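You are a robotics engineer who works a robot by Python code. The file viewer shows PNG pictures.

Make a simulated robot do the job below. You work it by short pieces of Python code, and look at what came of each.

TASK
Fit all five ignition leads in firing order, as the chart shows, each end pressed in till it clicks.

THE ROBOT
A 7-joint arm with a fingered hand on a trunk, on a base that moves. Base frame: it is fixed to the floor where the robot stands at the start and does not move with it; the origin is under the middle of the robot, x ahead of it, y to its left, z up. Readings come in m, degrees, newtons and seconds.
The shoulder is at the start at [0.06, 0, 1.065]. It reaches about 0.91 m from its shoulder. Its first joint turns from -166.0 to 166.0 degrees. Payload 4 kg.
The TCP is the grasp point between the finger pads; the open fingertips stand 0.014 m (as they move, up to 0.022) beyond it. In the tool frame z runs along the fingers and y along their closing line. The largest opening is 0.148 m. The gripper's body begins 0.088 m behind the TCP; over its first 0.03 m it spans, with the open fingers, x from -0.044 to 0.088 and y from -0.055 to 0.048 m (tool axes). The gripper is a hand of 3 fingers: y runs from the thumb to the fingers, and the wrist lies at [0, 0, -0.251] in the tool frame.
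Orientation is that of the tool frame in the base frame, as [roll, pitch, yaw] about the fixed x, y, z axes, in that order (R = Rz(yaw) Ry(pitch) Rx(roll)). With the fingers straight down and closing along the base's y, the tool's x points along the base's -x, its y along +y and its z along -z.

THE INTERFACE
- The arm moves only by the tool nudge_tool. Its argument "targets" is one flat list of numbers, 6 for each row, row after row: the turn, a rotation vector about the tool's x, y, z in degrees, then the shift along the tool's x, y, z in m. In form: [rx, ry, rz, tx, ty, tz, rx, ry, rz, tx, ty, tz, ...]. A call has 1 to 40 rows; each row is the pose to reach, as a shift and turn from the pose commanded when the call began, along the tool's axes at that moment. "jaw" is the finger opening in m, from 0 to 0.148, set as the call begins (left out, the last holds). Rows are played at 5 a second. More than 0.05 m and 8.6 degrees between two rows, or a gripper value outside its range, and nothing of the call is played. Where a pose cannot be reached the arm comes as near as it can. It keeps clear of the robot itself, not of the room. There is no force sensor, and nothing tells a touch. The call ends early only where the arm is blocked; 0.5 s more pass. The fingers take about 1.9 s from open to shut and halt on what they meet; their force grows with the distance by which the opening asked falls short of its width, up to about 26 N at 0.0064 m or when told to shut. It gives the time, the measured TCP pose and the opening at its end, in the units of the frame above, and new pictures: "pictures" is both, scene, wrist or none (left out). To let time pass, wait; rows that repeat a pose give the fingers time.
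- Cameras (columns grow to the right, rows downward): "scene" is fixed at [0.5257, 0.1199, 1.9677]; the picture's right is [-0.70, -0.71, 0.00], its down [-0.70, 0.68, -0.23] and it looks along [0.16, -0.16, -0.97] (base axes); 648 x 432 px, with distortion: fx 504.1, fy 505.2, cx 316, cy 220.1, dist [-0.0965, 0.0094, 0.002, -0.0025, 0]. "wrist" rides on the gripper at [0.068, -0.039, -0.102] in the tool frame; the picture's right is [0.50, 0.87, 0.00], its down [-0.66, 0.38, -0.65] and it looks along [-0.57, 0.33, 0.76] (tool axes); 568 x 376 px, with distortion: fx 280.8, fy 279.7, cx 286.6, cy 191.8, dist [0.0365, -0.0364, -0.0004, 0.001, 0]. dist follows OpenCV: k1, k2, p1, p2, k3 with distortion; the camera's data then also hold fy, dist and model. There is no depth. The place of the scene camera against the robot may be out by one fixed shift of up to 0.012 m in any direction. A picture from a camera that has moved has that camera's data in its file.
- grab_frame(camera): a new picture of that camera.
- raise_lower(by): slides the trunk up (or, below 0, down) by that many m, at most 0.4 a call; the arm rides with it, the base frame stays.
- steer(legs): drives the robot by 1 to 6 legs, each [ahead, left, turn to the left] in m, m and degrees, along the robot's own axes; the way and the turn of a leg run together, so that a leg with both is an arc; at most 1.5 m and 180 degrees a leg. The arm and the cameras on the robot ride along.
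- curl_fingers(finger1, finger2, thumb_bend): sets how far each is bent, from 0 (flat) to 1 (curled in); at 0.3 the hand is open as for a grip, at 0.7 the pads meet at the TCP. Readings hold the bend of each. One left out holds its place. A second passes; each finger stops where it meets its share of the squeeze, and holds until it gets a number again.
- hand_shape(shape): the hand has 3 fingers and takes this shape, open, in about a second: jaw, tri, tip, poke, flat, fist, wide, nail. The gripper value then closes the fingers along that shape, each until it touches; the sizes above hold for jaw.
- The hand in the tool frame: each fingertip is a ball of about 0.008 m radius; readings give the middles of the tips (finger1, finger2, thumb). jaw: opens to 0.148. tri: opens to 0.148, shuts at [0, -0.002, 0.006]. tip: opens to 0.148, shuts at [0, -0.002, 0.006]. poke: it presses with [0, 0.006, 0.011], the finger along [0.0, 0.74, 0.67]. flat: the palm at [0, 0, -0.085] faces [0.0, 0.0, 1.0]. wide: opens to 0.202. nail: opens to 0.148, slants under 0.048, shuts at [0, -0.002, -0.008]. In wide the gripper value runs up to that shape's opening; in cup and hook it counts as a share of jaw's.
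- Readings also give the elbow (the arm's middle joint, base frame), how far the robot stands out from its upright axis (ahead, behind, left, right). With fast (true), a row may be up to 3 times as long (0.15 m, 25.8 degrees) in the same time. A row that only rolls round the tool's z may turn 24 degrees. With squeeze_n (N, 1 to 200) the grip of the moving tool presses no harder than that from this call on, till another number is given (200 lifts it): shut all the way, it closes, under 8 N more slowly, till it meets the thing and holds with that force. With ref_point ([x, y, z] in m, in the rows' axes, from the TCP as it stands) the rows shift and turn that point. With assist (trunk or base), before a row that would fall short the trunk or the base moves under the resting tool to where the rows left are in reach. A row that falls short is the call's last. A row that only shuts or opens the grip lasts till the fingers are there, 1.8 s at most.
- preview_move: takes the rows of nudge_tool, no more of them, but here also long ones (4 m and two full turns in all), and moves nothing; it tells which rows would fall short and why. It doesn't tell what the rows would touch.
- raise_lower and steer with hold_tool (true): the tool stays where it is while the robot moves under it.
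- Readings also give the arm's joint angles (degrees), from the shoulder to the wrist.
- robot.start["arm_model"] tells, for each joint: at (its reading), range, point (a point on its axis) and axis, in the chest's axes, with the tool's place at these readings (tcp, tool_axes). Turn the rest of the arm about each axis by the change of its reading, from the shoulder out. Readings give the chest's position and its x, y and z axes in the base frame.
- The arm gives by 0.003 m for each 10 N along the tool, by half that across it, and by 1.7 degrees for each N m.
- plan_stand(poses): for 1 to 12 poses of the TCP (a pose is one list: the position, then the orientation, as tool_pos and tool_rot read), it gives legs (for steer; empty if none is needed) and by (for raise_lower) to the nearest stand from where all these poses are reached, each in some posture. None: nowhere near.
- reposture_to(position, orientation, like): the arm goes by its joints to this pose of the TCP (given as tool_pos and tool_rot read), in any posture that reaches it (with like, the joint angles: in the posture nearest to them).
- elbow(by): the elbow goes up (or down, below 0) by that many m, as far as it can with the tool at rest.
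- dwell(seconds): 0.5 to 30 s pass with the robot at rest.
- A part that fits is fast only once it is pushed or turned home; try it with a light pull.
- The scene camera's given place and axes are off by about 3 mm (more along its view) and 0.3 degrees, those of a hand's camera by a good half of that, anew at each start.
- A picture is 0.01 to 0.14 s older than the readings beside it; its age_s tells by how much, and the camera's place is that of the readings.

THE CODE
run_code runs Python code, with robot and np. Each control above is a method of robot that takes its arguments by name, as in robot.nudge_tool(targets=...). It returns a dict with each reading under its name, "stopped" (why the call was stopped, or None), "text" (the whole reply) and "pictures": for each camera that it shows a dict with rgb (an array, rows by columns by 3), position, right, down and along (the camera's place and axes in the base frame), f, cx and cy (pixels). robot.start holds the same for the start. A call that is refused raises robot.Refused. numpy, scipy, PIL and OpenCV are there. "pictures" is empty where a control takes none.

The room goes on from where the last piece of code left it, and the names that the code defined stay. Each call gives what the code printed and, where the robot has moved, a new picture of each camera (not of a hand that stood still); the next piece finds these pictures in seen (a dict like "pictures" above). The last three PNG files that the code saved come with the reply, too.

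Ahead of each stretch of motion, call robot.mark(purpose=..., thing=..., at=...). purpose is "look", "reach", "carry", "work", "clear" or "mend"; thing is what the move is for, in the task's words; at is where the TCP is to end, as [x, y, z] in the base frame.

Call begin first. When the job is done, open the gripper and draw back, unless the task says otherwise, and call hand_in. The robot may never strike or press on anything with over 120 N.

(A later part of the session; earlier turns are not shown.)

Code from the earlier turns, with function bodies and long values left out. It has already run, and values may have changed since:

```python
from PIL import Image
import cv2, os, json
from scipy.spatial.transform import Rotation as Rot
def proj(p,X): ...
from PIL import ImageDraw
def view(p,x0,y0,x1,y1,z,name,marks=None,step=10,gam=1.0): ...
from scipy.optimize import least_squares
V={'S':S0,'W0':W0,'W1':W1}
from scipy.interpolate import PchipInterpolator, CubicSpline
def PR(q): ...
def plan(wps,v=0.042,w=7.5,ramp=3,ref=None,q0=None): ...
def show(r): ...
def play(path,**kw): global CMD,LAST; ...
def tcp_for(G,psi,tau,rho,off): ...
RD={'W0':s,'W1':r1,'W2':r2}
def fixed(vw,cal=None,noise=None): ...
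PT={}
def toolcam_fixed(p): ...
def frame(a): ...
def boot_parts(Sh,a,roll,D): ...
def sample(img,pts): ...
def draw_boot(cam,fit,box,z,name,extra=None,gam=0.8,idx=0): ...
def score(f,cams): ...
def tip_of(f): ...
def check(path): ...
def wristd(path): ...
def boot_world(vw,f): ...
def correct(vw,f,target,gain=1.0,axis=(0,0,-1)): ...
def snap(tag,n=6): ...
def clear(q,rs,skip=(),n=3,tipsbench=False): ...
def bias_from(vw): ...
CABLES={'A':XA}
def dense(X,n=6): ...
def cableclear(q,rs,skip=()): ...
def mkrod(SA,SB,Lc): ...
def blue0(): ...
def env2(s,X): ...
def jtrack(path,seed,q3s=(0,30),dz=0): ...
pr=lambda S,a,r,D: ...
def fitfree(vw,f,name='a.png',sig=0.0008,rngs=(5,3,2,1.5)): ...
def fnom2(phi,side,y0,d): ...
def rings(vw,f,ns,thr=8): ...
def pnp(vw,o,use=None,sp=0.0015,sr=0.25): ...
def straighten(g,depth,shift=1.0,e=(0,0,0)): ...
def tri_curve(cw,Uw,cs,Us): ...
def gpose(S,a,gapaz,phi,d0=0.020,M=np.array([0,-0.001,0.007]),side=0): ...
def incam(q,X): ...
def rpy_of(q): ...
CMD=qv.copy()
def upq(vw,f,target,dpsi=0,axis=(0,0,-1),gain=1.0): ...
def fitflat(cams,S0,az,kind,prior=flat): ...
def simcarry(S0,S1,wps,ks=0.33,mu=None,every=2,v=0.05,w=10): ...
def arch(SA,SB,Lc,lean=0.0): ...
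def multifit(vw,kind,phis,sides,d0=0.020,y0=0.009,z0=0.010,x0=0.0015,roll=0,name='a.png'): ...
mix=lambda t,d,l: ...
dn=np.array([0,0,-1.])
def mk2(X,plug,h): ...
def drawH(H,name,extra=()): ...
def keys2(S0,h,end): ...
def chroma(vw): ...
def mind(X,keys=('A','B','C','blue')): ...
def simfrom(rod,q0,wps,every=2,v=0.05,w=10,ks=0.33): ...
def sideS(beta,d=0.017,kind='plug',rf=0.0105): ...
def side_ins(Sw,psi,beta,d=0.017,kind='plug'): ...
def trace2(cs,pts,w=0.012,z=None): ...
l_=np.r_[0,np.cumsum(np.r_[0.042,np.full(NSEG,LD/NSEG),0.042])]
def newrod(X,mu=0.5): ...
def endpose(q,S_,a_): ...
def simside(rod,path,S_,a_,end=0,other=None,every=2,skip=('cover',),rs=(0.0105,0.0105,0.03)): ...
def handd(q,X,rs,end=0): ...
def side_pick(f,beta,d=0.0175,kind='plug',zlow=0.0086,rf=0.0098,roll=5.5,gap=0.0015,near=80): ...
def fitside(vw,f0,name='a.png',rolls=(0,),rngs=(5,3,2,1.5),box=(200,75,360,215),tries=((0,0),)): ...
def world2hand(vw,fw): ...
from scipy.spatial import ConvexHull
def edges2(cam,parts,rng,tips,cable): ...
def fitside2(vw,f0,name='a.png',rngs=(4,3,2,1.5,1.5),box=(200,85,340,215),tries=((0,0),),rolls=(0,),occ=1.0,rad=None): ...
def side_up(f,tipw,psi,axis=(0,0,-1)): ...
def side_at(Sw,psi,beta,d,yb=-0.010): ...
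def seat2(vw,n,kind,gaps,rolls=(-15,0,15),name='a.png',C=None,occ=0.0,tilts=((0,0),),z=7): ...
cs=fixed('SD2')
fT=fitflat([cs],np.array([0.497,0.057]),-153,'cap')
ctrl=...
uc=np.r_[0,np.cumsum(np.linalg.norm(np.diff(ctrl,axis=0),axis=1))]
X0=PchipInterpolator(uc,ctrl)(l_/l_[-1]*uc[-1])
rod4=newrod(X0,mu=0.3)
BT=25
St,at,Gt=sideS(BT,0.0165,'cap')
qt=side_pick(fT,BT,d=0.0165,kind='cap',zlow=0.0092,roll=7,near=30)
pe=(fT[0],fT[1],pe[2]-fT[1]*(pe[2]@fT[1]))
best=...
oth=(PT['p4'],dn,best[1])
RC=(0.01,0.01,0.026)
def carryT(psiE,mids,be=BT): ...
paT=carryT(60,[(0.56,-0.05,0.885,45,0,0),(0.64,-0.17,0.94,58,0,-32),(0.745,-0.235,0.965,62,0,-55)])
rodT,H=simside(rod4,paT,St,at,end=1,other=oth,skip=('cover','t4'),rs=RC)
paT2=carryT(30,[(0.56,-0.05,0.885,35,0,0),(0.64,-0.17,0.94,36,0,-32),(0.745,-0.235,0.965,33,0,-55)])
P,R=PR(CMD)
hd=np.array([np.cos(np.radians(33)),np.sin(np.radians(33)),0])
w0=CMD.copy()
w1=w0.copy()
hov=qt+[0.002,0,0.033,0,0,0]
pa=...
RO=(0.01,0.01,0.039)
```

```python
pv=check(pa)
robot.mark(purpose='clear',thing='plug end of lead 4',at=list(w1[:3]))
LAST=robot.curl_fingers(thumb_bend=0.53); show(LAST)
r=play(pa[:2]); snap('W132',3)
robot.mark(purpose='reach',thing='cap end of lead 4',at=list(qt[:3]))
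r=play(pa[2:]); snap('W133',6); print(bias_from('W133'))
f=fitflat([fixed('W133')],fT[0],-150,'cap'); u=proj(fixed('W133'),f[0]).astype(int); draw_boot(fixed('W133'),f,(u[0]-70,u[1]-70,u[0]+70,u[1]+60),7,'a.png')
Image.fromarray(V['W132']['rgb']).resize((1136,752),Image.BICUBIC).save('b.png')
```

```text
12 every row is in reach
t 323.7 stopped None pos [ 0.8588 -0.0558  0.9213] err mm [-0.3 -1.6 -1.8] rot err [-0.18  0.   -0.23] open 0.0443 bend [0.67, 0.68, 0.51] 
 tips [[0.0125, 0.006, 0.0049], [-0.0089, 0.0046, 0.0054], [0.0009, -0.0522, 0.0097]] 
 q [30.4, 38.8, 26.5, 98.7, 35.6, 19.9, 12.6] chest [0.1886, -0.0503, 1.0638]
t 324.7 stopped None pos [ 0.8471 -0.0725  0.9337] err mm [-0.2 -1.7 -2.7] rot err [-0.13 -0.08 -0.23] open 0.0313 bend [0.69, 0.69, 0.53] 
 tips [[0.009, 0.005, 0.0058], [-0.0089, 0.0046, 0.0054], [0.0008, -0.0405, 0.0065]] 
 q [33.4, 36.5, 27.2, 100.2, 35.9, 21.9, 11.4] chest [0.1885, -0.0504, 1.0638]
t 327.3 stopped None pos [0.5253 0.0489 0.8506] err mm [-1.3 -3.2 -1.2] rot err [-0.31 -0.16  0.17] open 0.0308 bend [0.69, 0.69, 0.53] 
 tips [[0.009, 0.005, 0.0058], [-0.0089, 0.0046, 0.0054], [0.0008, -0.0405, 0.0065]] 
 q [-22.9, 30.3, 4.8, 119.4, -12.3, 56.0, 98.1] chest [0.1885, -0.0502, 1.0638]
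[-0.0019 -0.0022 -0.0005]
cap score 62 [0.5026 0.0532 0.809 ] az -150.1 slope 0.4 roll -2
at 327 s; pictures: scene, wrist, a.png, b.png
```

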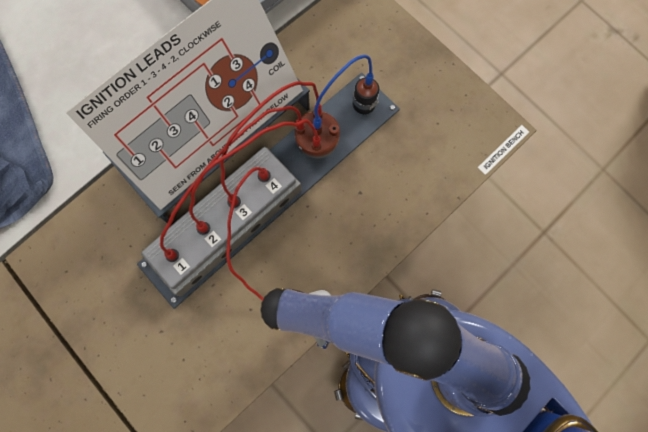

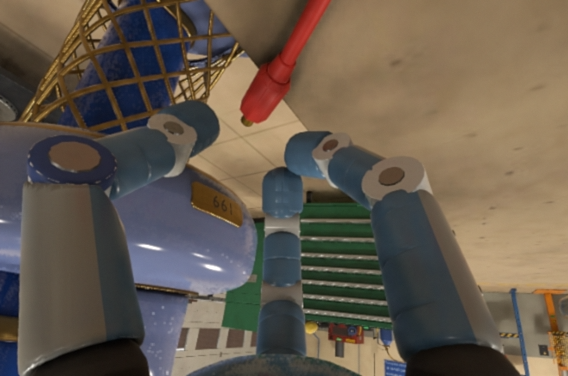

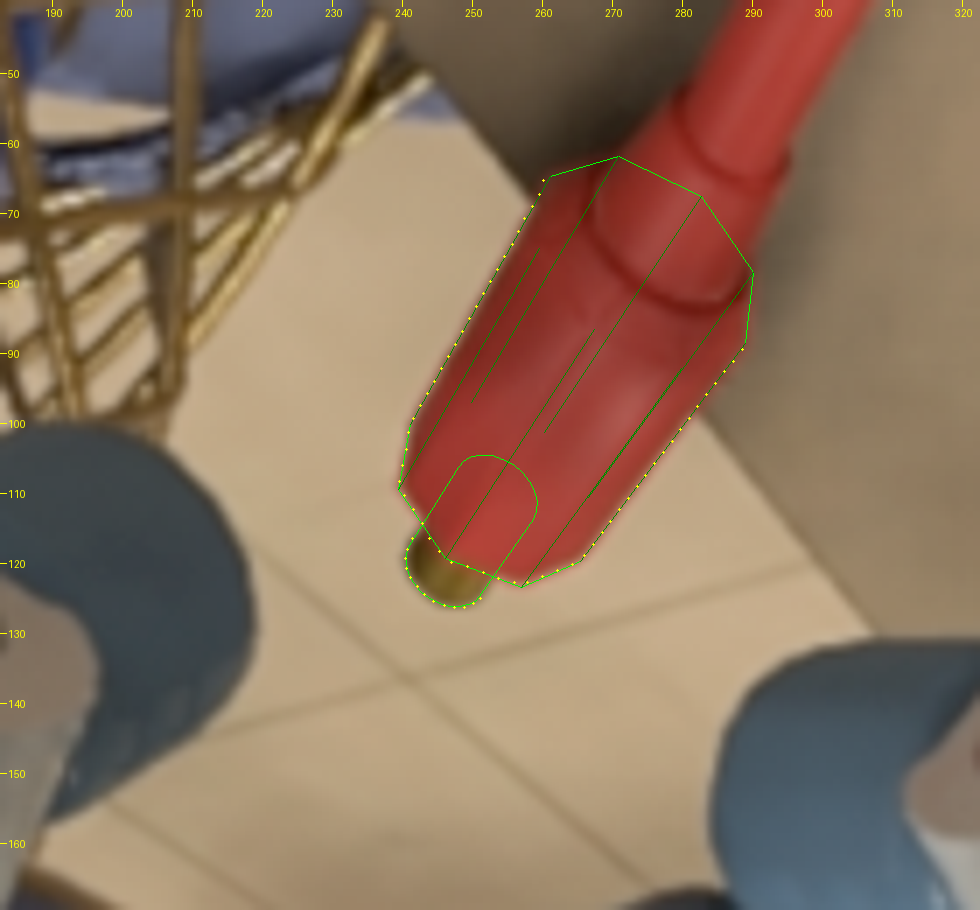

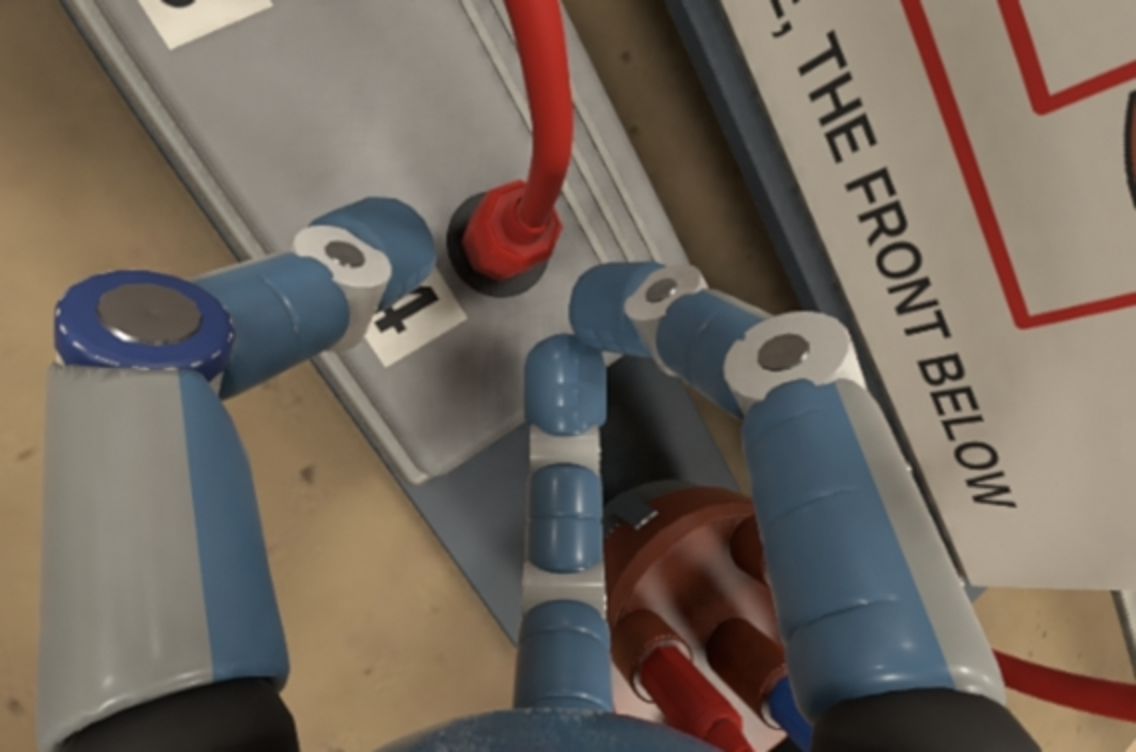

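```python
fT=f; BIAS=bias_from('W133')
qt=side_pick(fT,22,d=0.0185,kind='cap',zlow=0.0088,roll=3,gap=0.0008,near=30); qt[:3]-=BIAS; print(qt)
r=play(plan([qt+[0.0003,-0.0006,0.012,0,0,0],qt],v=0.016,ramp=2))
LAST=robot.curl_fingers(thumb_bend=0.72); show(LAST); snap('W134',4)
f0=world2hand('W134',fT); print(f0[:3]); f0=(f0[0]+[0,0.002,0],*f0[1:])
fh=fitside2('W134',f0,tries=((0,0),(0,-4),(0,4)),rolls=(0,10,-10))
g,f_,C_=seat2('W132','p4','plug',(0.001,0.004),rolls=(5,14,22),name='b.png')
```

```text
[ 0.5282  0.0559  0.819  28.6745 -3.2351 21.9683]
t 328.5 stopped None pos [0.5268 0.0549 0.8183] err mm [-1.4 -1.  -0.7] rot err [-0.12  0.09  0.15] open 0.0307 bend [0.69, 0.69, 0.53] 
 tips [[0.0082, 0.0055, 0.0059], [-0.0089, 0.0046, 0.0054], [0.0008, -0.0405, 0.0065]] 
 q [-20.1, 33.6, 5.5, 120.7, -10.3, 48.2, 94.2] chest [0.1886, -0.0502, 1.0638]
t 329.7 stopped None pos [0.5256 0.054  0.8179] err mm [-2.6 -1.9 -1.1] rot err [-0.03  0.13  0.21] open 0.0126 bend [0.67, 0.67, 0.68] 
 tips [[0.0084, 0.0095, 0.0068], [-0.0083, 0.0094, 0.0066], [-0.0007, -0.0167, 0.0087]] 
 q [-20.0, 33.5, 5.6, 120.8, -10.2, 48.3, 94.1] chest [0.1882, -0.0501, 1.0638]
(array([-0.0165, -0.0107,  0.0163]), array([-0.9287, -0.0035,  0.3707]), np.float64(-3.3446879628066455))
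W134 score 13 beta 22.6 yaw 4.0 roll 14 behind shoulder [33.2 17.9 25.9] radial [14.  16.  14.3] outward [ 3.7 10.3  5.4] S [-0.0216 -0.0016  0.0233] sd [2.07 0.76 2.58 0.58 0.48]
W132 gap mm 2.0 axis [ 0.0207 -0.0158 -0.9997] roll 11 off [-0.6  0.3] score 57.4 tips behind shoulder [36.  24.9 31.2] radial [27.6 35.6 27.3] lag [ 319.3 -127.5  115.1] [(57, np.float64(2.0)), (57, np.float64(1.9)), (57, np.float64(1.8)), (57, np.float64(1.8)), (57, np.float64(1.8))]
at 330 s; pictures: scene, wrist, a.png, b.png
```

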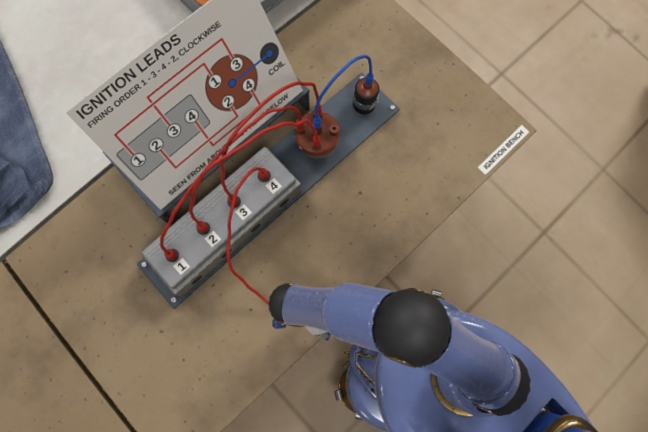

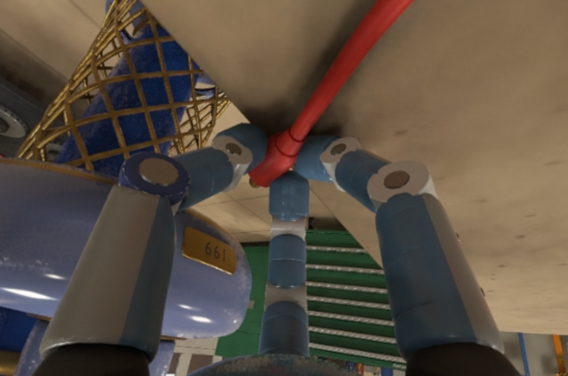

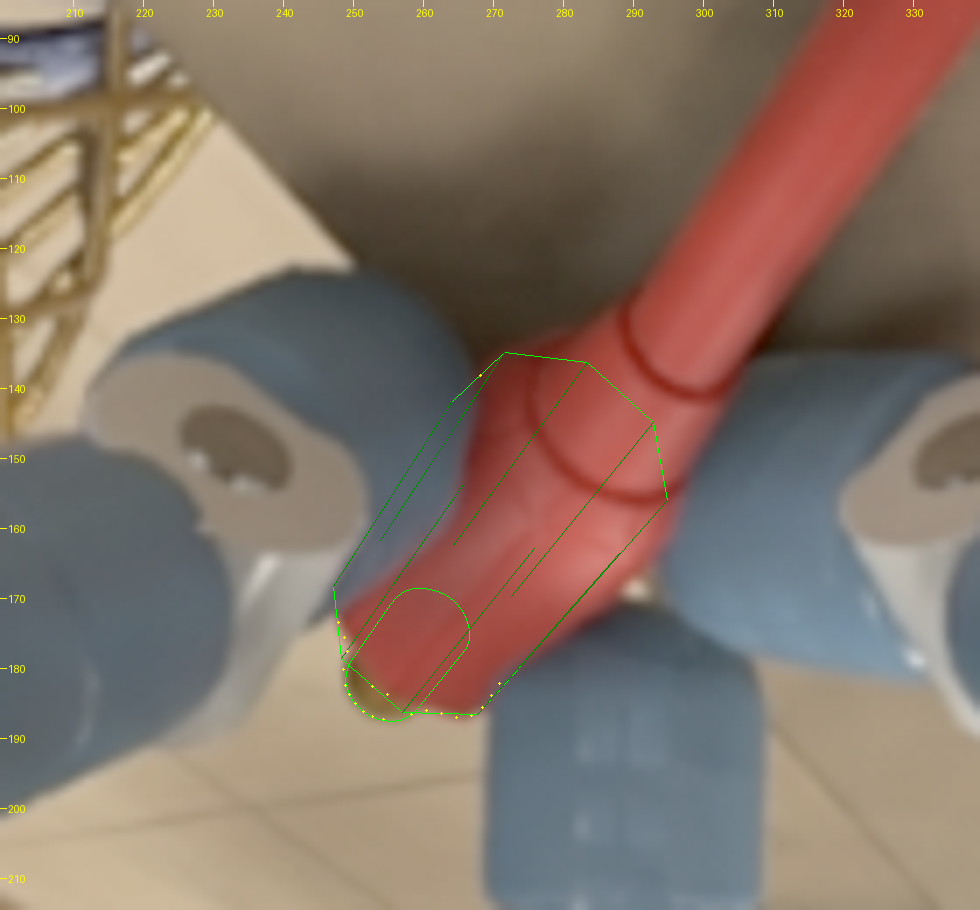

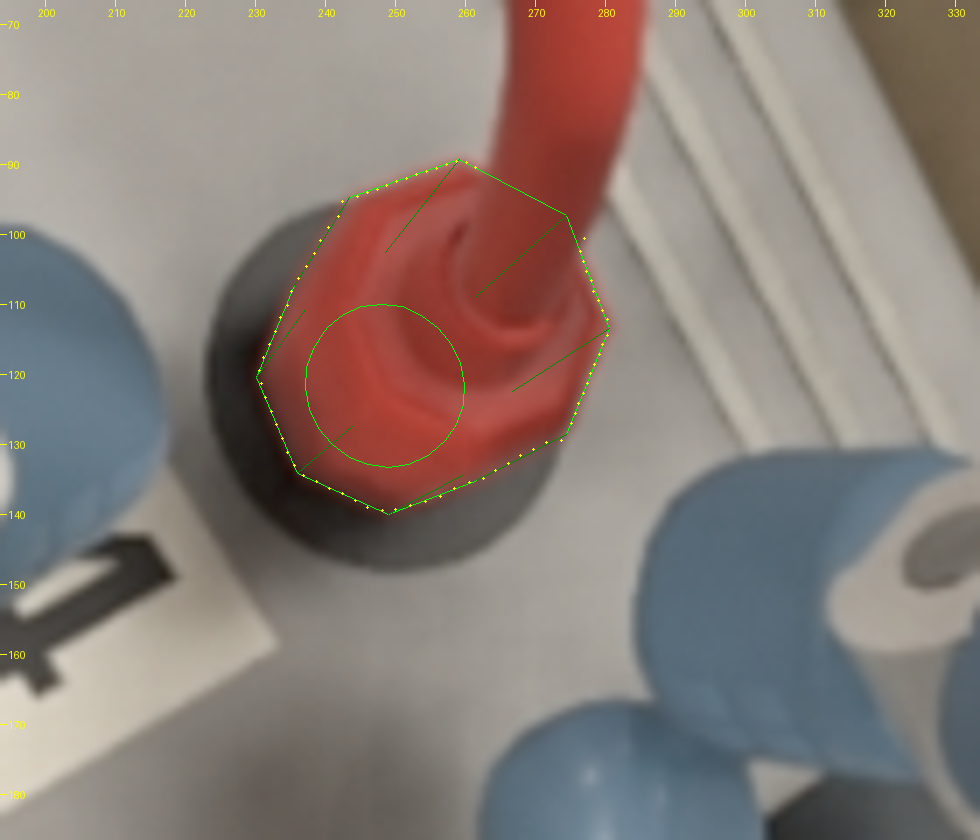

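```python
def circ(S,a,s,r,ths):
    a,e1,e2=frame(a); return S+a*s+r*(np.outer(np.cos(ths),e1)+np.outer(np.sin(ths),e2))
def ridge(cam,S,a,s,r,rng=2.5,span=65,thr=5):
    a_,e1,e2=frame(a); v=cam['position']-(S+a*s); th0=np.arctan2(v@e2,v@e1); ths=th0+np.radians(np.linspace(-span,span,17))
    uv=proj(cam,circ(S,a,s,r,ths)); tg=proj(cam,circ(S,a,s,r,ths+0.01))-uv; tg/=np.linalg.norm(tg,axis=1)[:,None]; img=cam['rgb'].astype(np.float32); ss=np.arange(-rng-1.5,rng+1.51,0.25); E=[]
    for th,x,t in zip(ths,uv,tg):
        n=np.array([t[1],-t[0]]); pr=sample(img,[x+np.outer(ss,n)+o*t for o in(-0.7,0,0.7)]).mean(0); L=pr[:,1]+pr[:,2]+0.5*pr[:,0]; g=(L[:-12]+L[12:])/2-L[6:-6]; sm=ss[6:-6]; m=g.argmax()
        if m<1 or m>len(g)-2 or g[m]<thr or pr[m+6,0]<1.5*pr[m+6,1]: continue
        ww=np.clip(g[max(m-2,0):m+3]-0.6*g[m],0,None); E.append((th,n,x+n*(ww*sm[max(m-2,0):m+3]).sum()/ww.sum()))
    return E
c=fixed('W133'); SL=[]
for s0,r0 in((-0.028,0.0056),(-0.039,0.0045)):
    best=None
    for ds in(-0.003,-0.0015,0,0.0015,0.003):
        x=np.array([s0+ds,r0])
        for rng in(3,2,1.5):
            E=ridge(c,fT[0],fT[1],*x,rng=rng)
            if len(E)<5: break
            x=least_squares(lambda x:[(proj(c,circ(fT[0],fT[1],*x,np.array([th])))[0]-y)@n for th,n,y in E],x,x_scale=0.001,loss='soft_l1',f_scale=0.3).x
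        if len(E)>=5:
            e=np.array([(proj(c,circ(fT[0],fT[1],*x,np.array([th])))[0]-y)@n for th,n,y in E]); sc=np.exp(-(e/0.4)**2).sum()
            if best is None or sc>best[0]: best=(sc,x,E)
    print(best[0],best[1]); SL.append(best)
view(V['W133'],240,35,320,130,10,'a.png',marks=[y for b in SL for _,_,y in b[2]]+[p for b in SL for p in proj(c,circ(fT[0],fT[1],*b[1],np.linspace(0,6.28,14)))],gam=0.6)
```

```text
15.410600402700965 [-0.031  0.006]
14.583288335961134 [-0.0393  0.0029]
at 330 s; pictures: a.png
```

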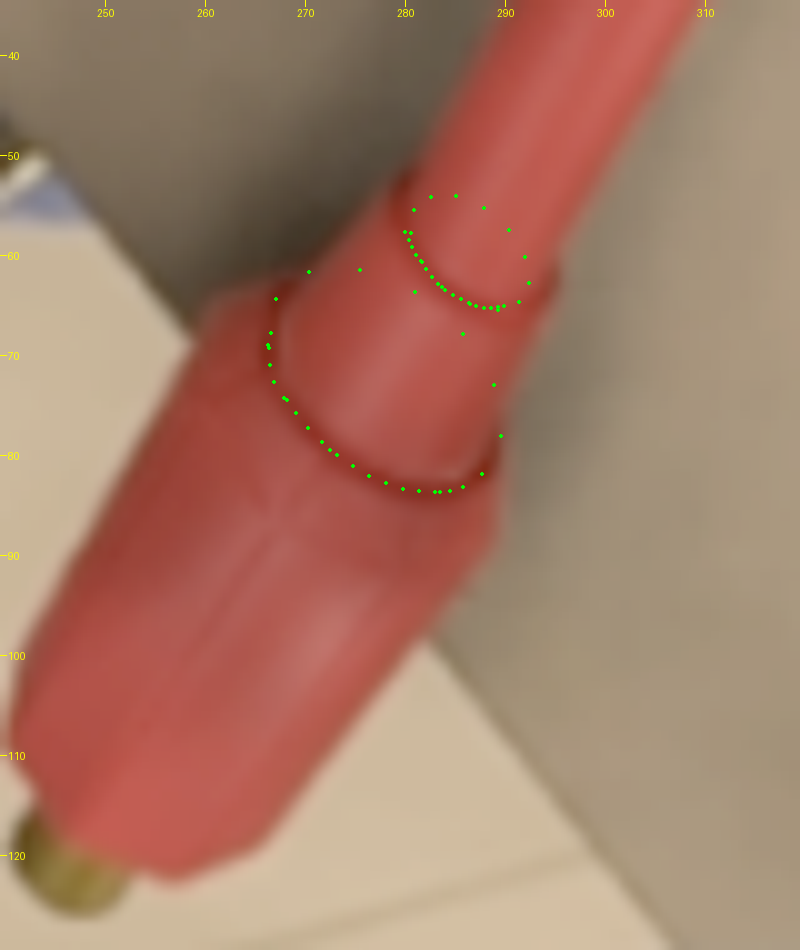

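```python
RINGS=[tuple(b[1]) for b in SL]
def fitcap(vw,f0,name='a.png',rngs=(4,3,2,1.5,1.5),box=(225,110,325,205),tries=((0,0),),rolls=(0,),occ=0.9,sd=0.0012,sa=4,nopin=False):
    c=toolcam_fixed(V[vw]); t=np.array(RD[vw]['fingertips']); D=f0[3]; G=f0[0]-f0[1]*0.018; best=None; los=G-c['position']; los/=np.linalg.norm(los)
    for db,dy in tries:
      for ro in rolls:
        Rr=Rot.from_euler('yz',[db,dy],degrees=True).as_matrix(); a0,e1,e2=frame(Rr@f0[1]); x=np.r_[G+Rr@(f0[0]-G),0,0,(f0[2]+ro)/1000.]; x00=x.copy()
        def un(x):
            aa=a0+e1*x[3]*30+e2*x[4]*30; return x[:3],aa/np.linalg.norm(aa),x[5]*1000,D
        try:
            for rng in rngs:
                S,a=un(x)[:2]; E=edges2(c,boot_parts(*un(x)),rng,t,occ); E=[e for e in E if not(nopin and e[0]==1)]; ER=[(sr,ridge(c,S,a,*sr,rng=rng)) for sr in RINGS]
                def er(x):
                    S,a=un(x)[:2]; return np.concatenate([((proj(c,circ(S,a,*sr,np.array([e[0] for e in E_])))-np.array([e[2] for e in E_]))*np.array([e[1] for e in E_])).sum(1) for sr,E_ in ER if len(E_)>1]+[[]])
                def res(x):
                    S,a,_,_=un(x); uv=[proj(c,p) for p in boot_parts(*un(x))]
                    e=np.r_[[np.sqrt(w)*(uv[k][i]*(1-tt)+uv[k][j]*tt-y)@n for k,i,j,tt,n,y,w in E],er(x)*0.7]/0.5
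                    return np.r_[e/(1+e**2)**0.25,(S-a*0.018-G)@los/sd,(x[5]-x00[5])/0.012,(x[:3]-x00[:3])/0.006,x[3:5]*30/np.radians(sa)]
                o=least_squares(res,x,x_scale=0.001); x=o.x
        except Exception as ex: print(ex); continue
        f=(*un(x),[E],np.sqrt(np.diag(np.linalg.inv(o.jac.T@o.jac)))*1000); sc=score(f,[c])+0.5*np.exp(-(er(x)/0.5)**2).sum()
        if best is None or sc>best[0]: best=(sc,f,ER)
    sc,f,ER=best; S,a=f[:2]; d=S-t; al=d@a; pp=np.linalg.norm(d-np.outer(al,a),axis=1); e=np.cross([0,1.,0],a); e/=np.linalg.norm(e)
    print(vw,'score %.0f beta %.1f yaw %.1f roll %.0f'%(sc,np.degrees(np.arctan2(a[2],-a[0])),np.degrees(np.arcsin(a[1])),f[2]),'behind shoulder',np.round(al*1000,1),'radial',np.round(pp*1000,1),'outward',np.round(d@e*1000,1),'S',S,'tip',tip_of(f),'sd',np.round(f[5][:5],2))
    if name:
        draw_boot(c,f,box,10,name,gam=0.6); im=Image.open(name).convert('RGB'); dr=ImageDraw.Draw(im)
        for sr,E_ in ER:
            for th,n,y in E_:
                for p,col in((y,(255,255,0)),(proj(c,circ(S,a,*sr,np.array([th])))[0],(0,255,255))):
                    X=(p[0]-box[0]+.5)*10;Y=(p[1]-box[1]+.5)*10; dr.ellipse([X-1.5,Y-1.5,X+1.5,Y+1.5],fill=col)
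        im.save(name)
    return f
f0=world2hand('W134',fT); f0=(f0[0]+[0,0.0067,0],*f0[1:])
fh=fitcap('W134',f0,tries=((0,0),(0,-3),(0,3),(3,0),(-3,0)),rolls=(0,8,-8))
fh_=fitcap('W134',fh,sd=0.01,name=None)
```

```text
W134 score 34 beta 22.4 yaw 1.6 roll -0 behind shoulder [26.5 11.2 18.1] radial [13.5 14.6 13. ] outward [0.  6.6 1.7] S [-0.0164 -0.0033  0.0171] tip [-0.0279 -0.0029  0.0218] sd [0.48 0.21 0.61 0.19 0.16]
W134 score 32 beta 21.5 yaw 1.4 roll -10 behind shoulder [28.8 13.4 20.3] radial [12.9 14.7 14. ] outward [1.8 8.1 3.4] S [-0.0181 -0.0026  0.0192] tip [-0.0296 -0.0023  0.0237] sd [0.82 0.32 1.05 0.29 0.15]
at 330 s; pictures: a.png
```

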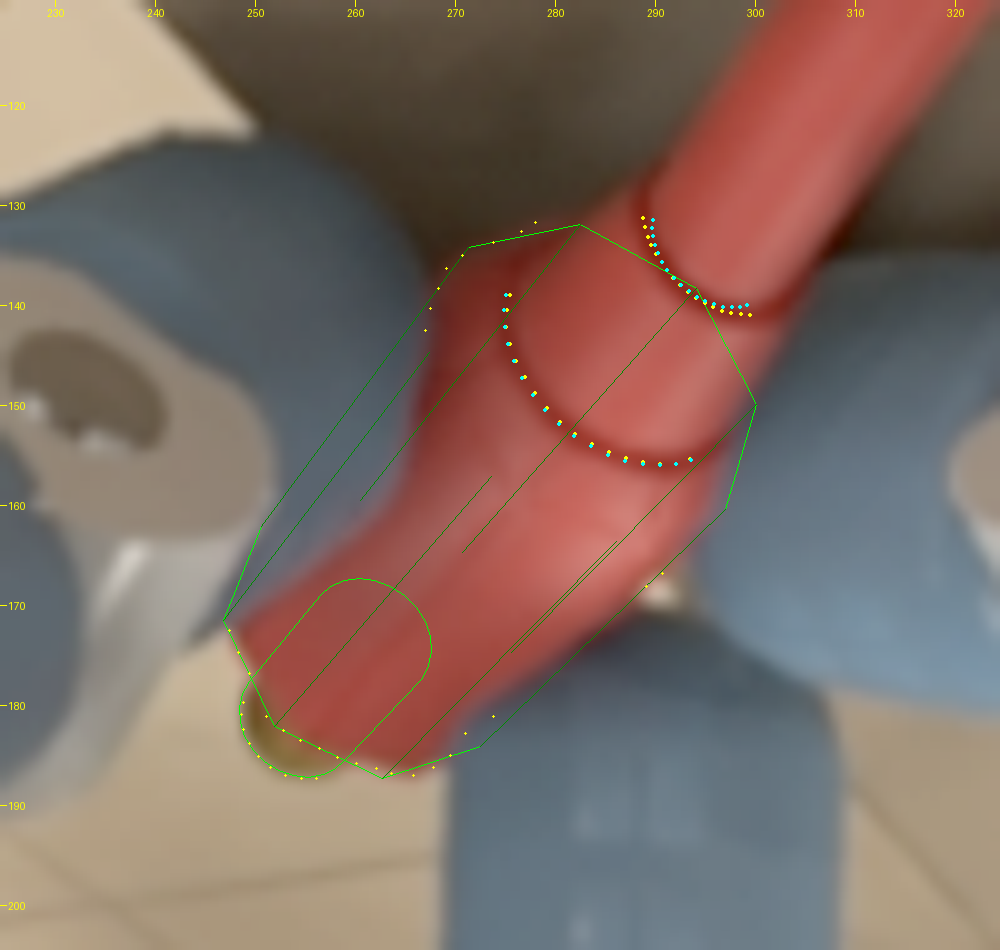

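```python
Gt=np.array([0,-0.0035,0.0095]); RC=(0.012,0.012,0.018)
qe=side_up(fh,PT['t4']+[0,0,0.009]-np.array([-0.0003,-0.0008,0]),58)
wps=[CMD+[0.003,-0.003,0.024,1,2,-4]]+[tcp_for(m[:3],*m[3:],Gt) for m in[(0.565,-0.05,0.885,44,0,-3),(0.645,-0.17,0.935,55,0,-35),(0.75,-0.24,0.962,58,0,-59)]]+[qe]
pa=plan(wps,v=0.042,w=8,ramp=2)
for q in pa: print(np.round(q,3),round(float((PR(q)[0]+PR(q)[1]@tip_of(fh))[2]),3),clear(q,RC,n=1),cableclear(q,RC,skip=('D',))[:1],wristd([q]))
pv=check(pa)
```

```text
[ 0.53   0.054  0.838 29.367 -1.513 18.964] 0.827 [(22.5, 'bench', 'th0')] [(209.8, 'B', 'wrist')] [0.379]
[ 0.538  0.036  0.862 32.705 -0.623 12.311] 0.846 [(46.0, 'bench', 'th0')] [(221.8, 'B', 'wrist')] [0.355]
[ 0.548  0.002  0.876 37.338 -0.218  6.47 ] 0.858 [(60.4, 'bench', 'th0')] [(227.8, 'B', 'wrist')] [0.334]
[ 0.56  -0.033  0.887 41.795 -0.031  0.758] 0.866 [(71.7, 'bench', 'th0')] [(230.5, 'B', 'wrist')] [0.321]
[ 0.573 -0.065  0.9   45.304  0.    -5.801] 0.875 [(84.1, 'bench', 'th0')] [(226.6, 'B', 'f11')] [0.318]
[  0.587  -0.094   0.912  48.253   0.    -12.647] 0.884 [(96.0, 'bench', 'th0')] [(203.5, 'B', 'f11')] [0.325]
[  0.603  -0.121   0.922  50.875   0.    -19.624] 0.892 [(106.9, 'bench', 'th0')] [(181.7, 'B', 'f11')] [0.342]
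[  0.621  -0.148   0.932  53.097   0.    -26.737] 0.9 [(117.2, 'bench', 'th0')] [(161.3, 'B', 'f11')] [0.368]
[  0.642  -0.173   0.942  54.811   0.    -33.99 ] 0.908 [(126.7, 'bench', 'th0')] [(142.9, 'B', 'f11')] [0.4]
[  0.666  -0.199   0.951  56.082   0.    -41.329] 0.916 [(127.1, 'dist', 'f10')] [(127.5, 'B', 'f11')] [0.439]
[  0.695  -0.225   0.959  57.125   0.    -48.432] 0.924 [(108.2, 'dist', 'f20')] [(112.6, 'B', 'f10')] [0.481]
[  0.728  -0.245   0.966  57.854   0.    -55.389] 0.93 [(84.1, 't4', 'f20')] [(94.8, 'B', 'f10')] [0.523]
[  0.766  -0.249   0.966  57.661   0.4   -61.523] 0.931 [(53.5, 't4', 'f20')] [(67.8, 'blue', 'f11')] [0.556]
[  0.804  -0.245   0.959  55.427   2.879 -65.929] 0.925 [(27.8, 't4', 'f20')] [(38.8, 'blue', 'f10')] [0.584]
[  0.823  -0.24    0.955  54.04    4.283 -67.584] 0.921 [(19.8, 'boot tc', 'f10')] [(24.0, 'blue', 'f10')] [0.596]
15 every row is in reach
at 330 s; pictures: scene, wrist
```

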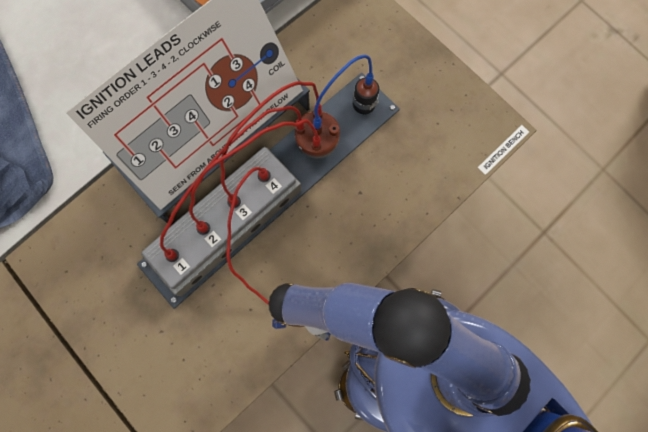

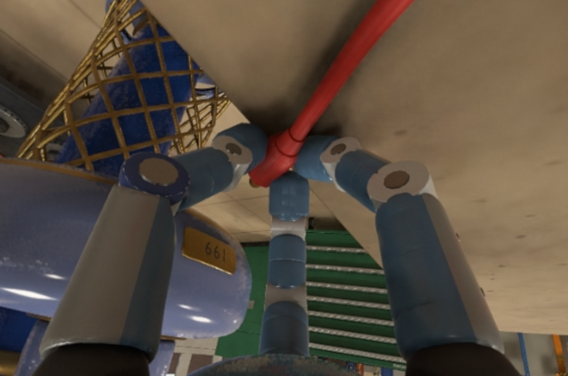

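```python
robot.mark(purpose='carry',thing='cap end of lead 4',at=list(qe[:3]+[0,0,-0.009]))
r=play(pa); snap('W135',5); fcap0=fh
fh=fitcap('W135',fh,tries=((0,0),(0,-4),(0,4),(4,0),(-4,0)),rolls=(0,10,-10),box=(205,110,325,230))
o=rings('W135',fh,('t4',)); tp,ax=boot_world('W135',fh); print(np.round((tp-PT['t4'])*1000,1),ax)
```

```text
t 333.2 stopped None pos [ 0.8228 -0.2394  0.9535] err mm [-0.   0.7 -1. ] rot err [-0.43  0.22  0.39] open 0.0116 bend [0.69, 0.7, 0.68] 
 tips [[0.0089, 0.0057, 0.0055], [-0.0057, 0.0052, 0.0048], [-0.0006, -0.0192, 0.0098]] 
 q [49.5, 61.0, 17.6, 64.5, 52.5, 77.4, -29.0] chest [0.1901, -0.0511, 1.0642]
W135 score 17 beta 18.8 yaw 10.0 roll -8 behind shoulder [25.6 12.3 19.7] radial [13.1 13.2 13.8] outward [3.4 8.7 2.4] S [-0.016  -0.0023  0.0175] tip [-0.0275 -0.0002  0.0215] sd [0.55 0.25 0.74 0.27 0.22]
W135 t4 hole [-0.3   0.05] 4.02 72 | rim [-0.27  0.06] 5.27 63 | outer [-0.3  -0.12] 10.1 63
[ 2.1 -0.6  7.8] [ 0.089  -0.1355 -0.9868]
at 334 s; pictures: scene, wrist, a.png
```

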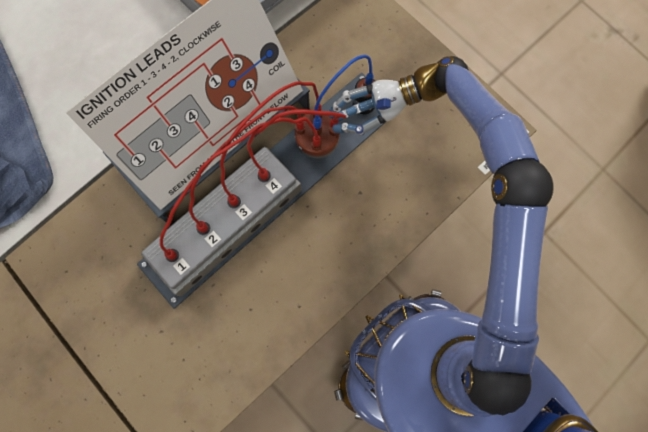

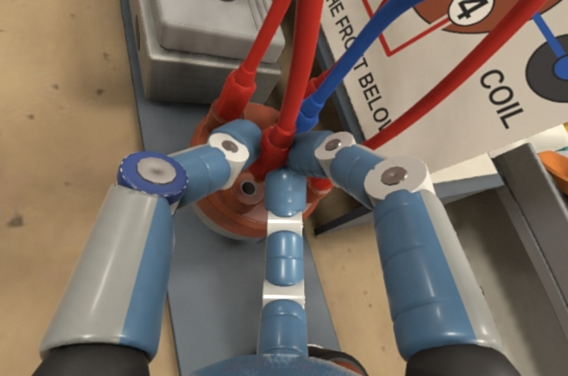

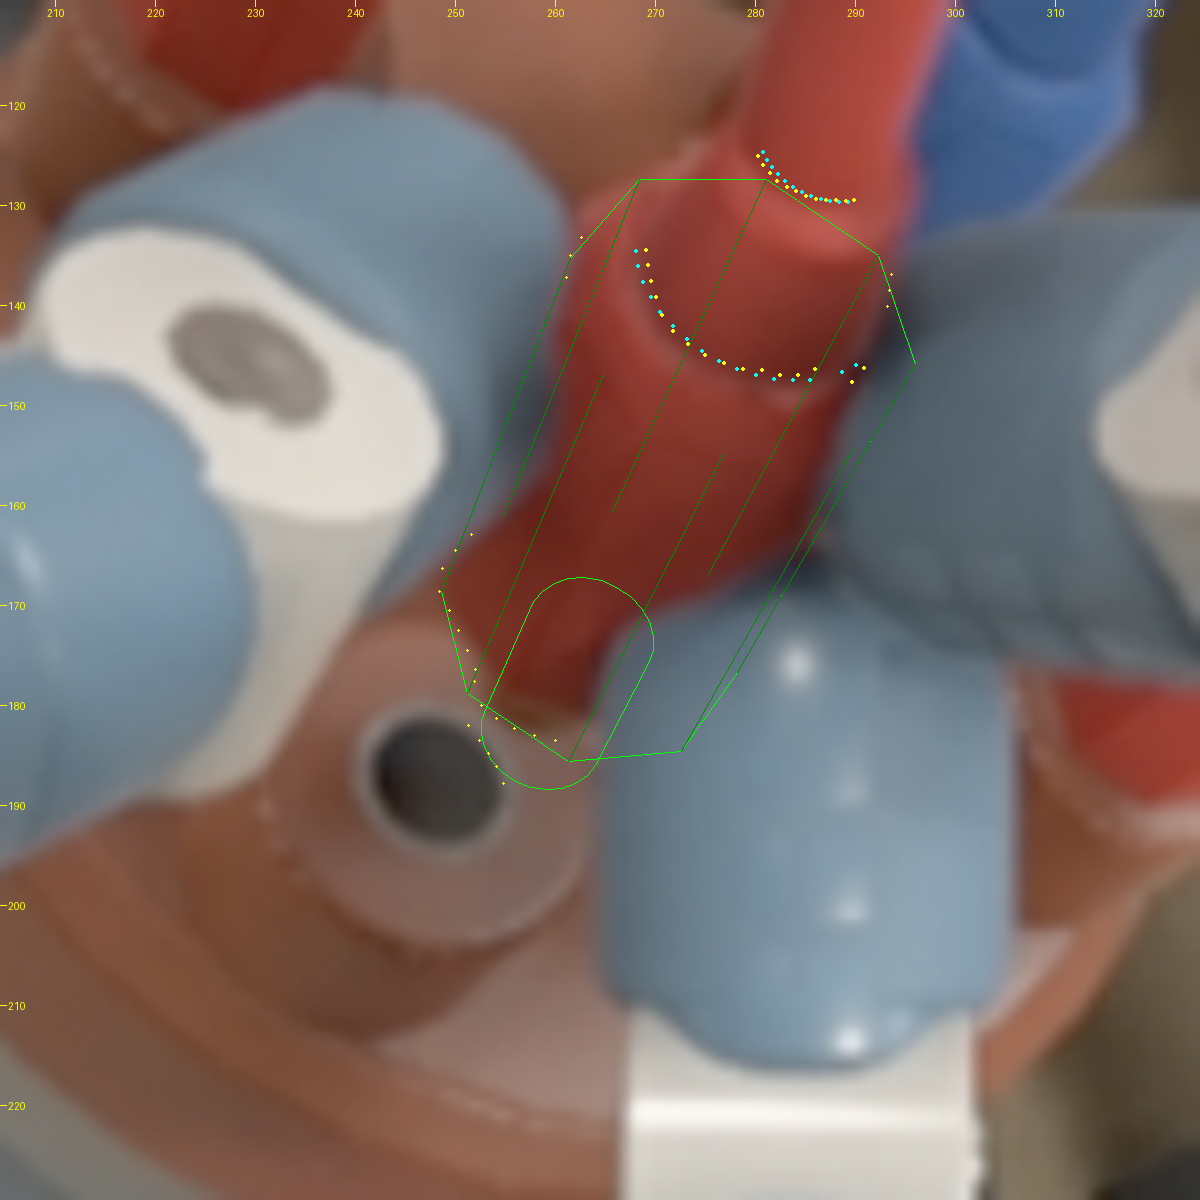

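```python
def dcurve(uv,pts,closed=True):
    A=uv; B=np.roll(uv,-1,0); d=B-A; out=[]
    for p in pts:
        t=np.clip(((p-A)*d).sum(1)/((d*d).sum(1)+1e-9),0,1); v=p-A-t[:,None]*d; n=np.linalg.norm(v,axis=1); j=n.argmin(); out.append(n[j]*np.sign(d[j,0]*v[j,1]-d[j,1]*v[j,0]))
    return np.array(out)
TH=np.linspace(0,2*np.pi,40,endpoint=False)
def fitpts(vw,f0,body,pin,r1,r2,sd=0.0015,rolls=(-15,0,15),name='a.png',box=(235,110,315,200),extra=None):
    c=toolcam_fixed(V[vw]); t=np.array(RD[vw]['fingertips']); D=f0[3]; G=f0[0]-f0[1]*0.018; los=G-c['position']; los/=np.linalg.norm(los); a0,e1,e2=frame(f0[1]); outs=[]
    def un(x):
        aa=a0+e1*x[3]*30+e2*x[4]*30; return x[:3],aa/np.linalg.norm(aa),x[5]*1000,D
    def res(x):
        S,a,ro,_=un(x); Pb,Pn=[proj(c,p) for p in boot_parts(*un(x))]; d=t-S; pp=np.linalg.norm(d-np.outer(d@a,a),axis=1)
        o=[dcurve(Pb[ConvexHull(Pb).vertices],np.array(body,float))/0.5,dcurve(Pn[ConvexHull(Pn).vertices],np.array(pin,float))/0.6 if len(pin) else [],dcurve(proj(c,circ(S,a,-0.031,0.006,TH)),np.array(r1,float))/0.6,dcurve(proj(c,circ(S,a,-0.0405,0.0035,TH)),np.array(r2,float))/0.8,[(S-a*0.018-G)@los/sd],(pp-0.0137)/0.0012]
        return np.concatenate(o)
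    for ro in rolls:
        o=least_squares(res,np.r_[f0[0],0,0,ro/1000],x_scale=0.001,max_nfev=25); outs.append((o.cost,o.x))
    for cost,x in sorted(outs,key=lambda t:t[0])[::-1]:
        S,a,ro,_=un(x); d=S-t; al=d@a; pp=np.linalg.norm(d-np.outer(al,a),axis=1); e=np.cross([0,1.,0],a); e/=np.linalg.norm(e); f=(*un(x),[[]])
        print('cost %.1f beta %.1f yaw %.1f roll %.0f'%(cost,np.degrees(np.arctan2(a[2],-a[0])),np.degrees(np.arcsin(a[1])),ro),'behind',np.round(al*1000,1),'radial',np.round(pp*1000,1),'outward',np.round(d@e*1000,1),'S',S,'tip',tip_of(f))
    if name: draw_boot(c,f,box,12,name,gam=0.6)
    return f
fm=fitpts('W135',fcap0,body=[(248.8,168.5),(250.3,173),(252.5,177.5),(256,179.8),(261,180.8),(262,133.5),(266,129)],pin=[(256,183.3),(260,184.6),(262.5,184.2)],r1=[(267.8,135),(269.5,141),(273,145.3),(278,147.7),(283,148.6),(288,147)],r2=[(279.5,124),(282,127.8),(288,130),(293,128.5)])
im=V['W135']['rgb'][155:200,238:278].astype(np.float32); im=cv2.resize(im,None,fx=22,fy=22,interpolation=cv2.INTER_CUBIC)
ch=(im[...,1]-im[...,2])/(im.sum(2)+10); r_=(im[...,0]-im[...,1])/(im.sum(2)+10)
Image.fromarray(np.hstack([np.clip(im*2.0,0,255),np.dstack([np.clip(r_*700,0,255),np.clip(ch*2500,0,255),0*ch])]).astype(np.uint8)).save('b.png')
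tp,ax=boot_world('W135',fm); print(np.round((tp-PT['t4'])*1000,1),ax)
```

```text
cost 9.4 beta 22.9 yaw 9.5 roll 2 behind [25.7 12.8 19.6] radial [13.5 14.1 13.5] outward [3.2 9.5 2.9] S [-0.0152 -0.003   0.0191] tip [-0.0265 -0.0009  0.0239]
cost 5.2 beta 23.0 yaw 9.7 roll -22 behind [25.5 12.6 19.5] radial [13.5 14.  13.5] outward [3.1 9.4 2.8] S [-0.0151 -0.0029  0.019 ] tip [-0.0264 -0.0008  0.0238]
cost 5.2 beta 23.0 yaw 9.7 roll -22 behind [25.5 12.6 19.5] radial [13.5 14.  13.5] outward [3.1 9.4 2.8] S [-0.0151 -0.0029  0.019 ] tip [-0.0264 -0.0008  0.0238]
[2.9 1.9 8. ] [ 0.1219 -0.0724 -0.9899]
at 334 s; pictures: a.png, b.png
```

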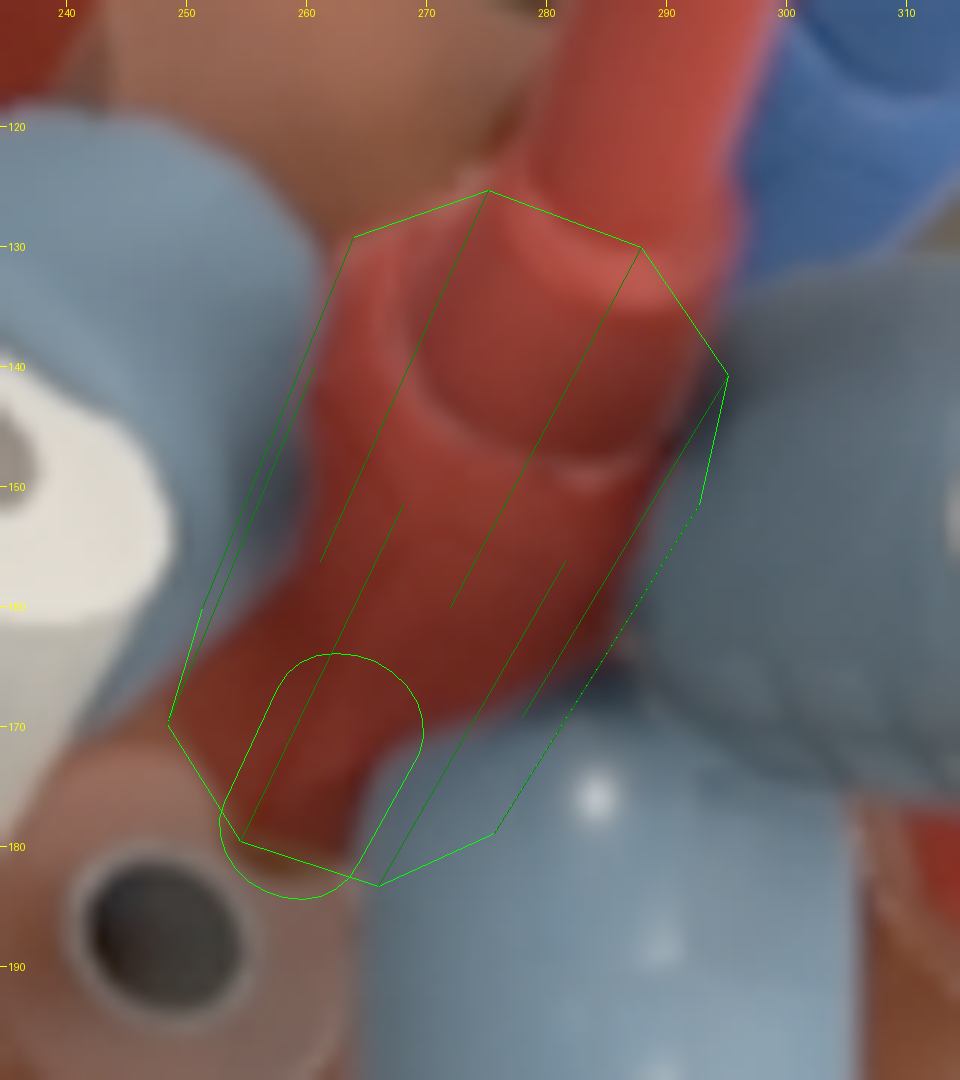

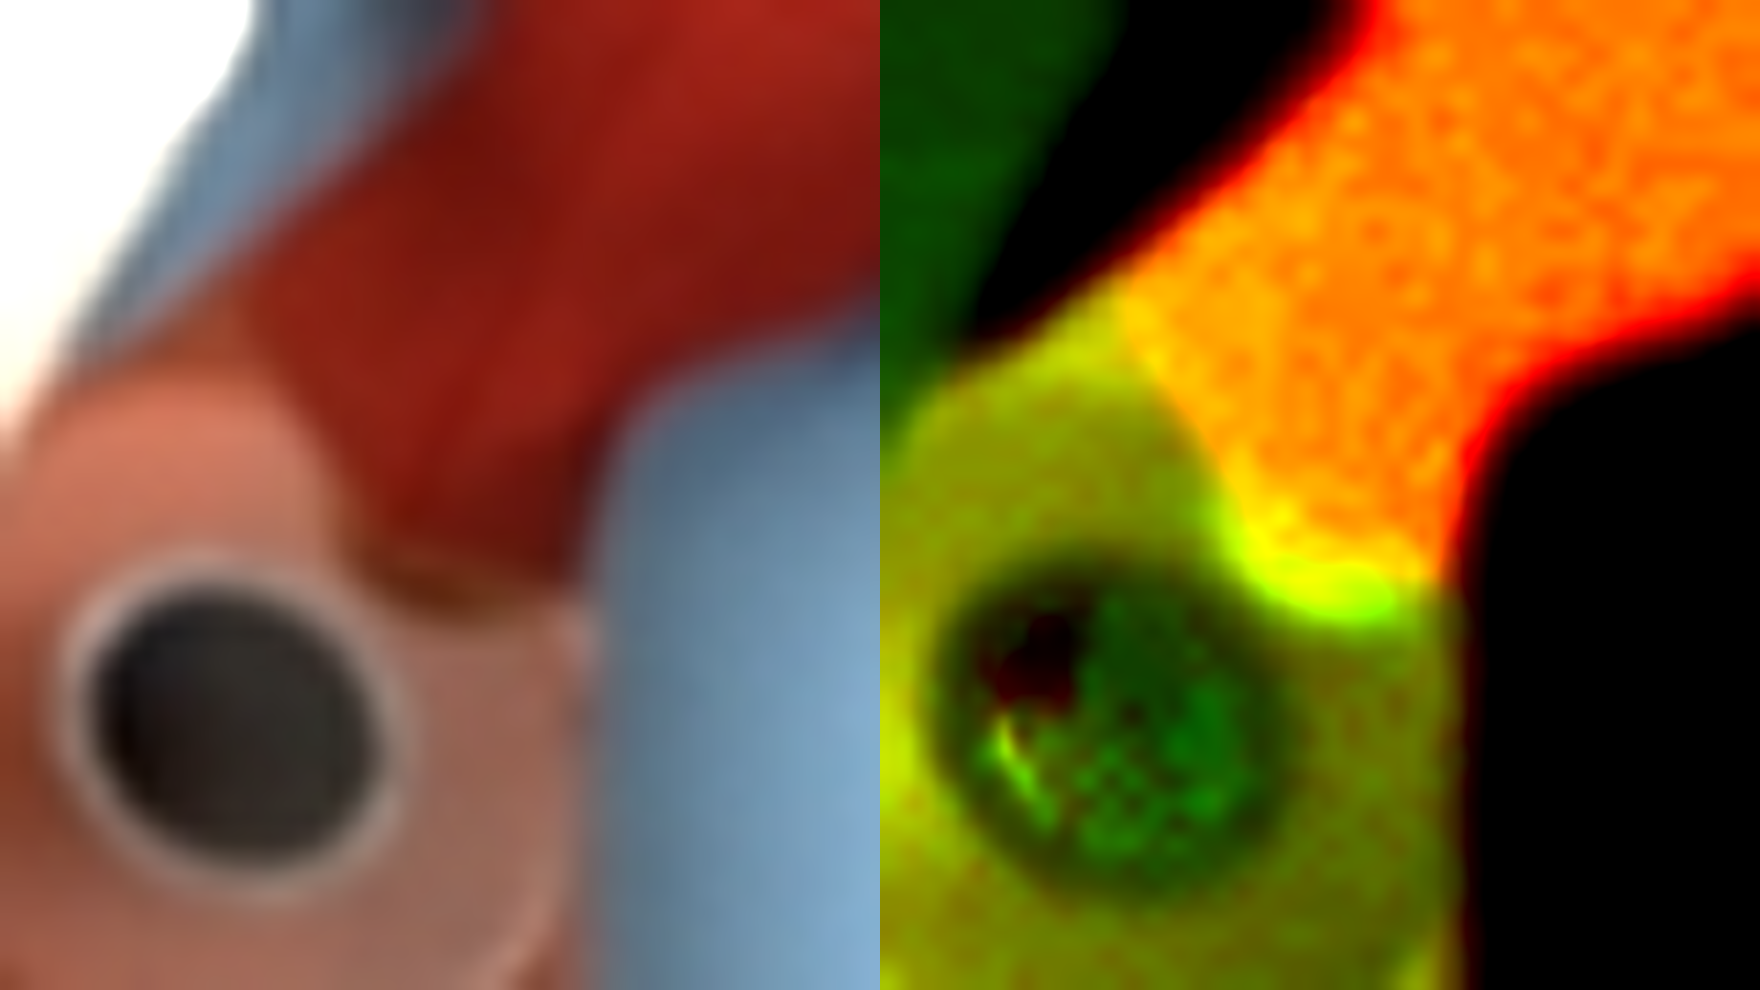

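```python
fm=fitpts('W135',fcap0,body=[(248.2,168.1),(251.1,173.6),(253.3,177.6),(258.4,180.2),(263,181.5),(262,133.5),(266,129)],pin=[(252.3,177.2),(253.4,180.4),(255.7,182.2),(258.4,182.9),(260.9,182.2)],r1=[(267.8,135),(269.5,141),(273,145.3),(278,147.7),(283,148.6),(288,147)],r2=[(279.5,124),(282,127.8),(288,130),(293,128.5)],rolls=(-20,),name=None)
Ct=o['t4'][0]; tp,ax=boot_world('W135',fm); print(np.round((tp-Ct)*1000,1),ax)
q=correct('W135',fm,Ct+[0,0,0.003],gain=1.0); print(q,clear(q,RC),cableclear(q,RC,skip=('D',))[:2],wristd([q]))
qq=q+[0,0,-0.0175,0,0,0]; print('home',clear(qq,RC,n=4))
```

```text
cost 8.2 beta 24.0 yaw 8.8 roll -43 behind [25.6 12.8 19.1] radial [13.6 14.4 13.3] outward [3.1 9.6 3. ] S [-0.0148 -0.0035  0.0194] tip [-0.026  -0.0016  0.0244]
[3.  2.9 8.1] [ 0.1173 -0.0484 -0.9919]
[  0.8238  -0.2446   0.9491  38.5358  21.1973 -64.9073] [(15.6, 't4', 'f20'), (22.6, 'boot tc', 'f10'), (27.8, 'boot t3', 'f10')] [(28.4, 'blue', 'f10'), (30.0, 'C', 'f10')] [0.612]
home [(-0.4, 't4', 'f20'), (13.6, 'dist', 'f20'), (22.6, 'boot tc', 'f10'), (24.0, 'tc', 'f10')]
at 334 s; pictures: none, as the robot has not moved
```

```python
r=play(plan([q],v=0.008,w=3.5,ramp=1,ref=tip_of(fm))); snap('W136',5)
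def enh(vw,x0=238,y0=155,w=40,h=45,name='b.png',z=22):
    im=V[vw]['rgb'][y0:y0+h,x0:x0+w].astype(np.float32); im=cv2.resize(im,None,fx=z,fy=z,interpolation=cv2.INTER_CUBIC)
    ch=(im[...,1]-im[...,2])/(im.sum(2)+10); r_=(im[...,0]-im[...,1])/(im.sum(2)+10)
    Image.fromarray(np.hstack([np.clip(im*2.0,0,255),np.dstack([np.clip(r_*700,0,255),np.clip(ch*2500,0,255),0*ch])]).astype(np.uint8)).save(name)
enh('W136')
draw_boot(toolcam_fixed(V['W136']),fm,(230,110,315,205),11,'a.png',gam=0.6)
o=rings('W136',fm,('t4',)); tp,ax=boot_world('W136',fm); print(np.round((tp-PT['t4'])*1000,1),ax)
```

```text
t 338.3 stopped None pos [ 0.8246 -0.245   0.9477] err mm [ 0.8 -0.4 -1.4] rot err [-0.04 -0.02  0.28] open 0.0099 bend [0.63, 0.65, 0.7] 
 tips [[0.0135, 0.013, 0.0093], [-0.0123, 0.0081, 0.0081], [0.0005, -0.007, 0.0062]] 
 q [47.9, 64.2, 15.9, 57.9, 51.1, 82.0, -19.9] chest [0.19, -0.0511, 1.0642]
W136 t4 hole [-0.8   1.28] 5.13 7 | rim [0.45 0.76] 5.36 40 | outer [-2.11 -0.42] 9.7 28
[ 0.1 -0.5  3.7] [ 0.0039  0.0061 -1.    ]
at 339 s; pictures: scene, wrist, b.png, a.png
```

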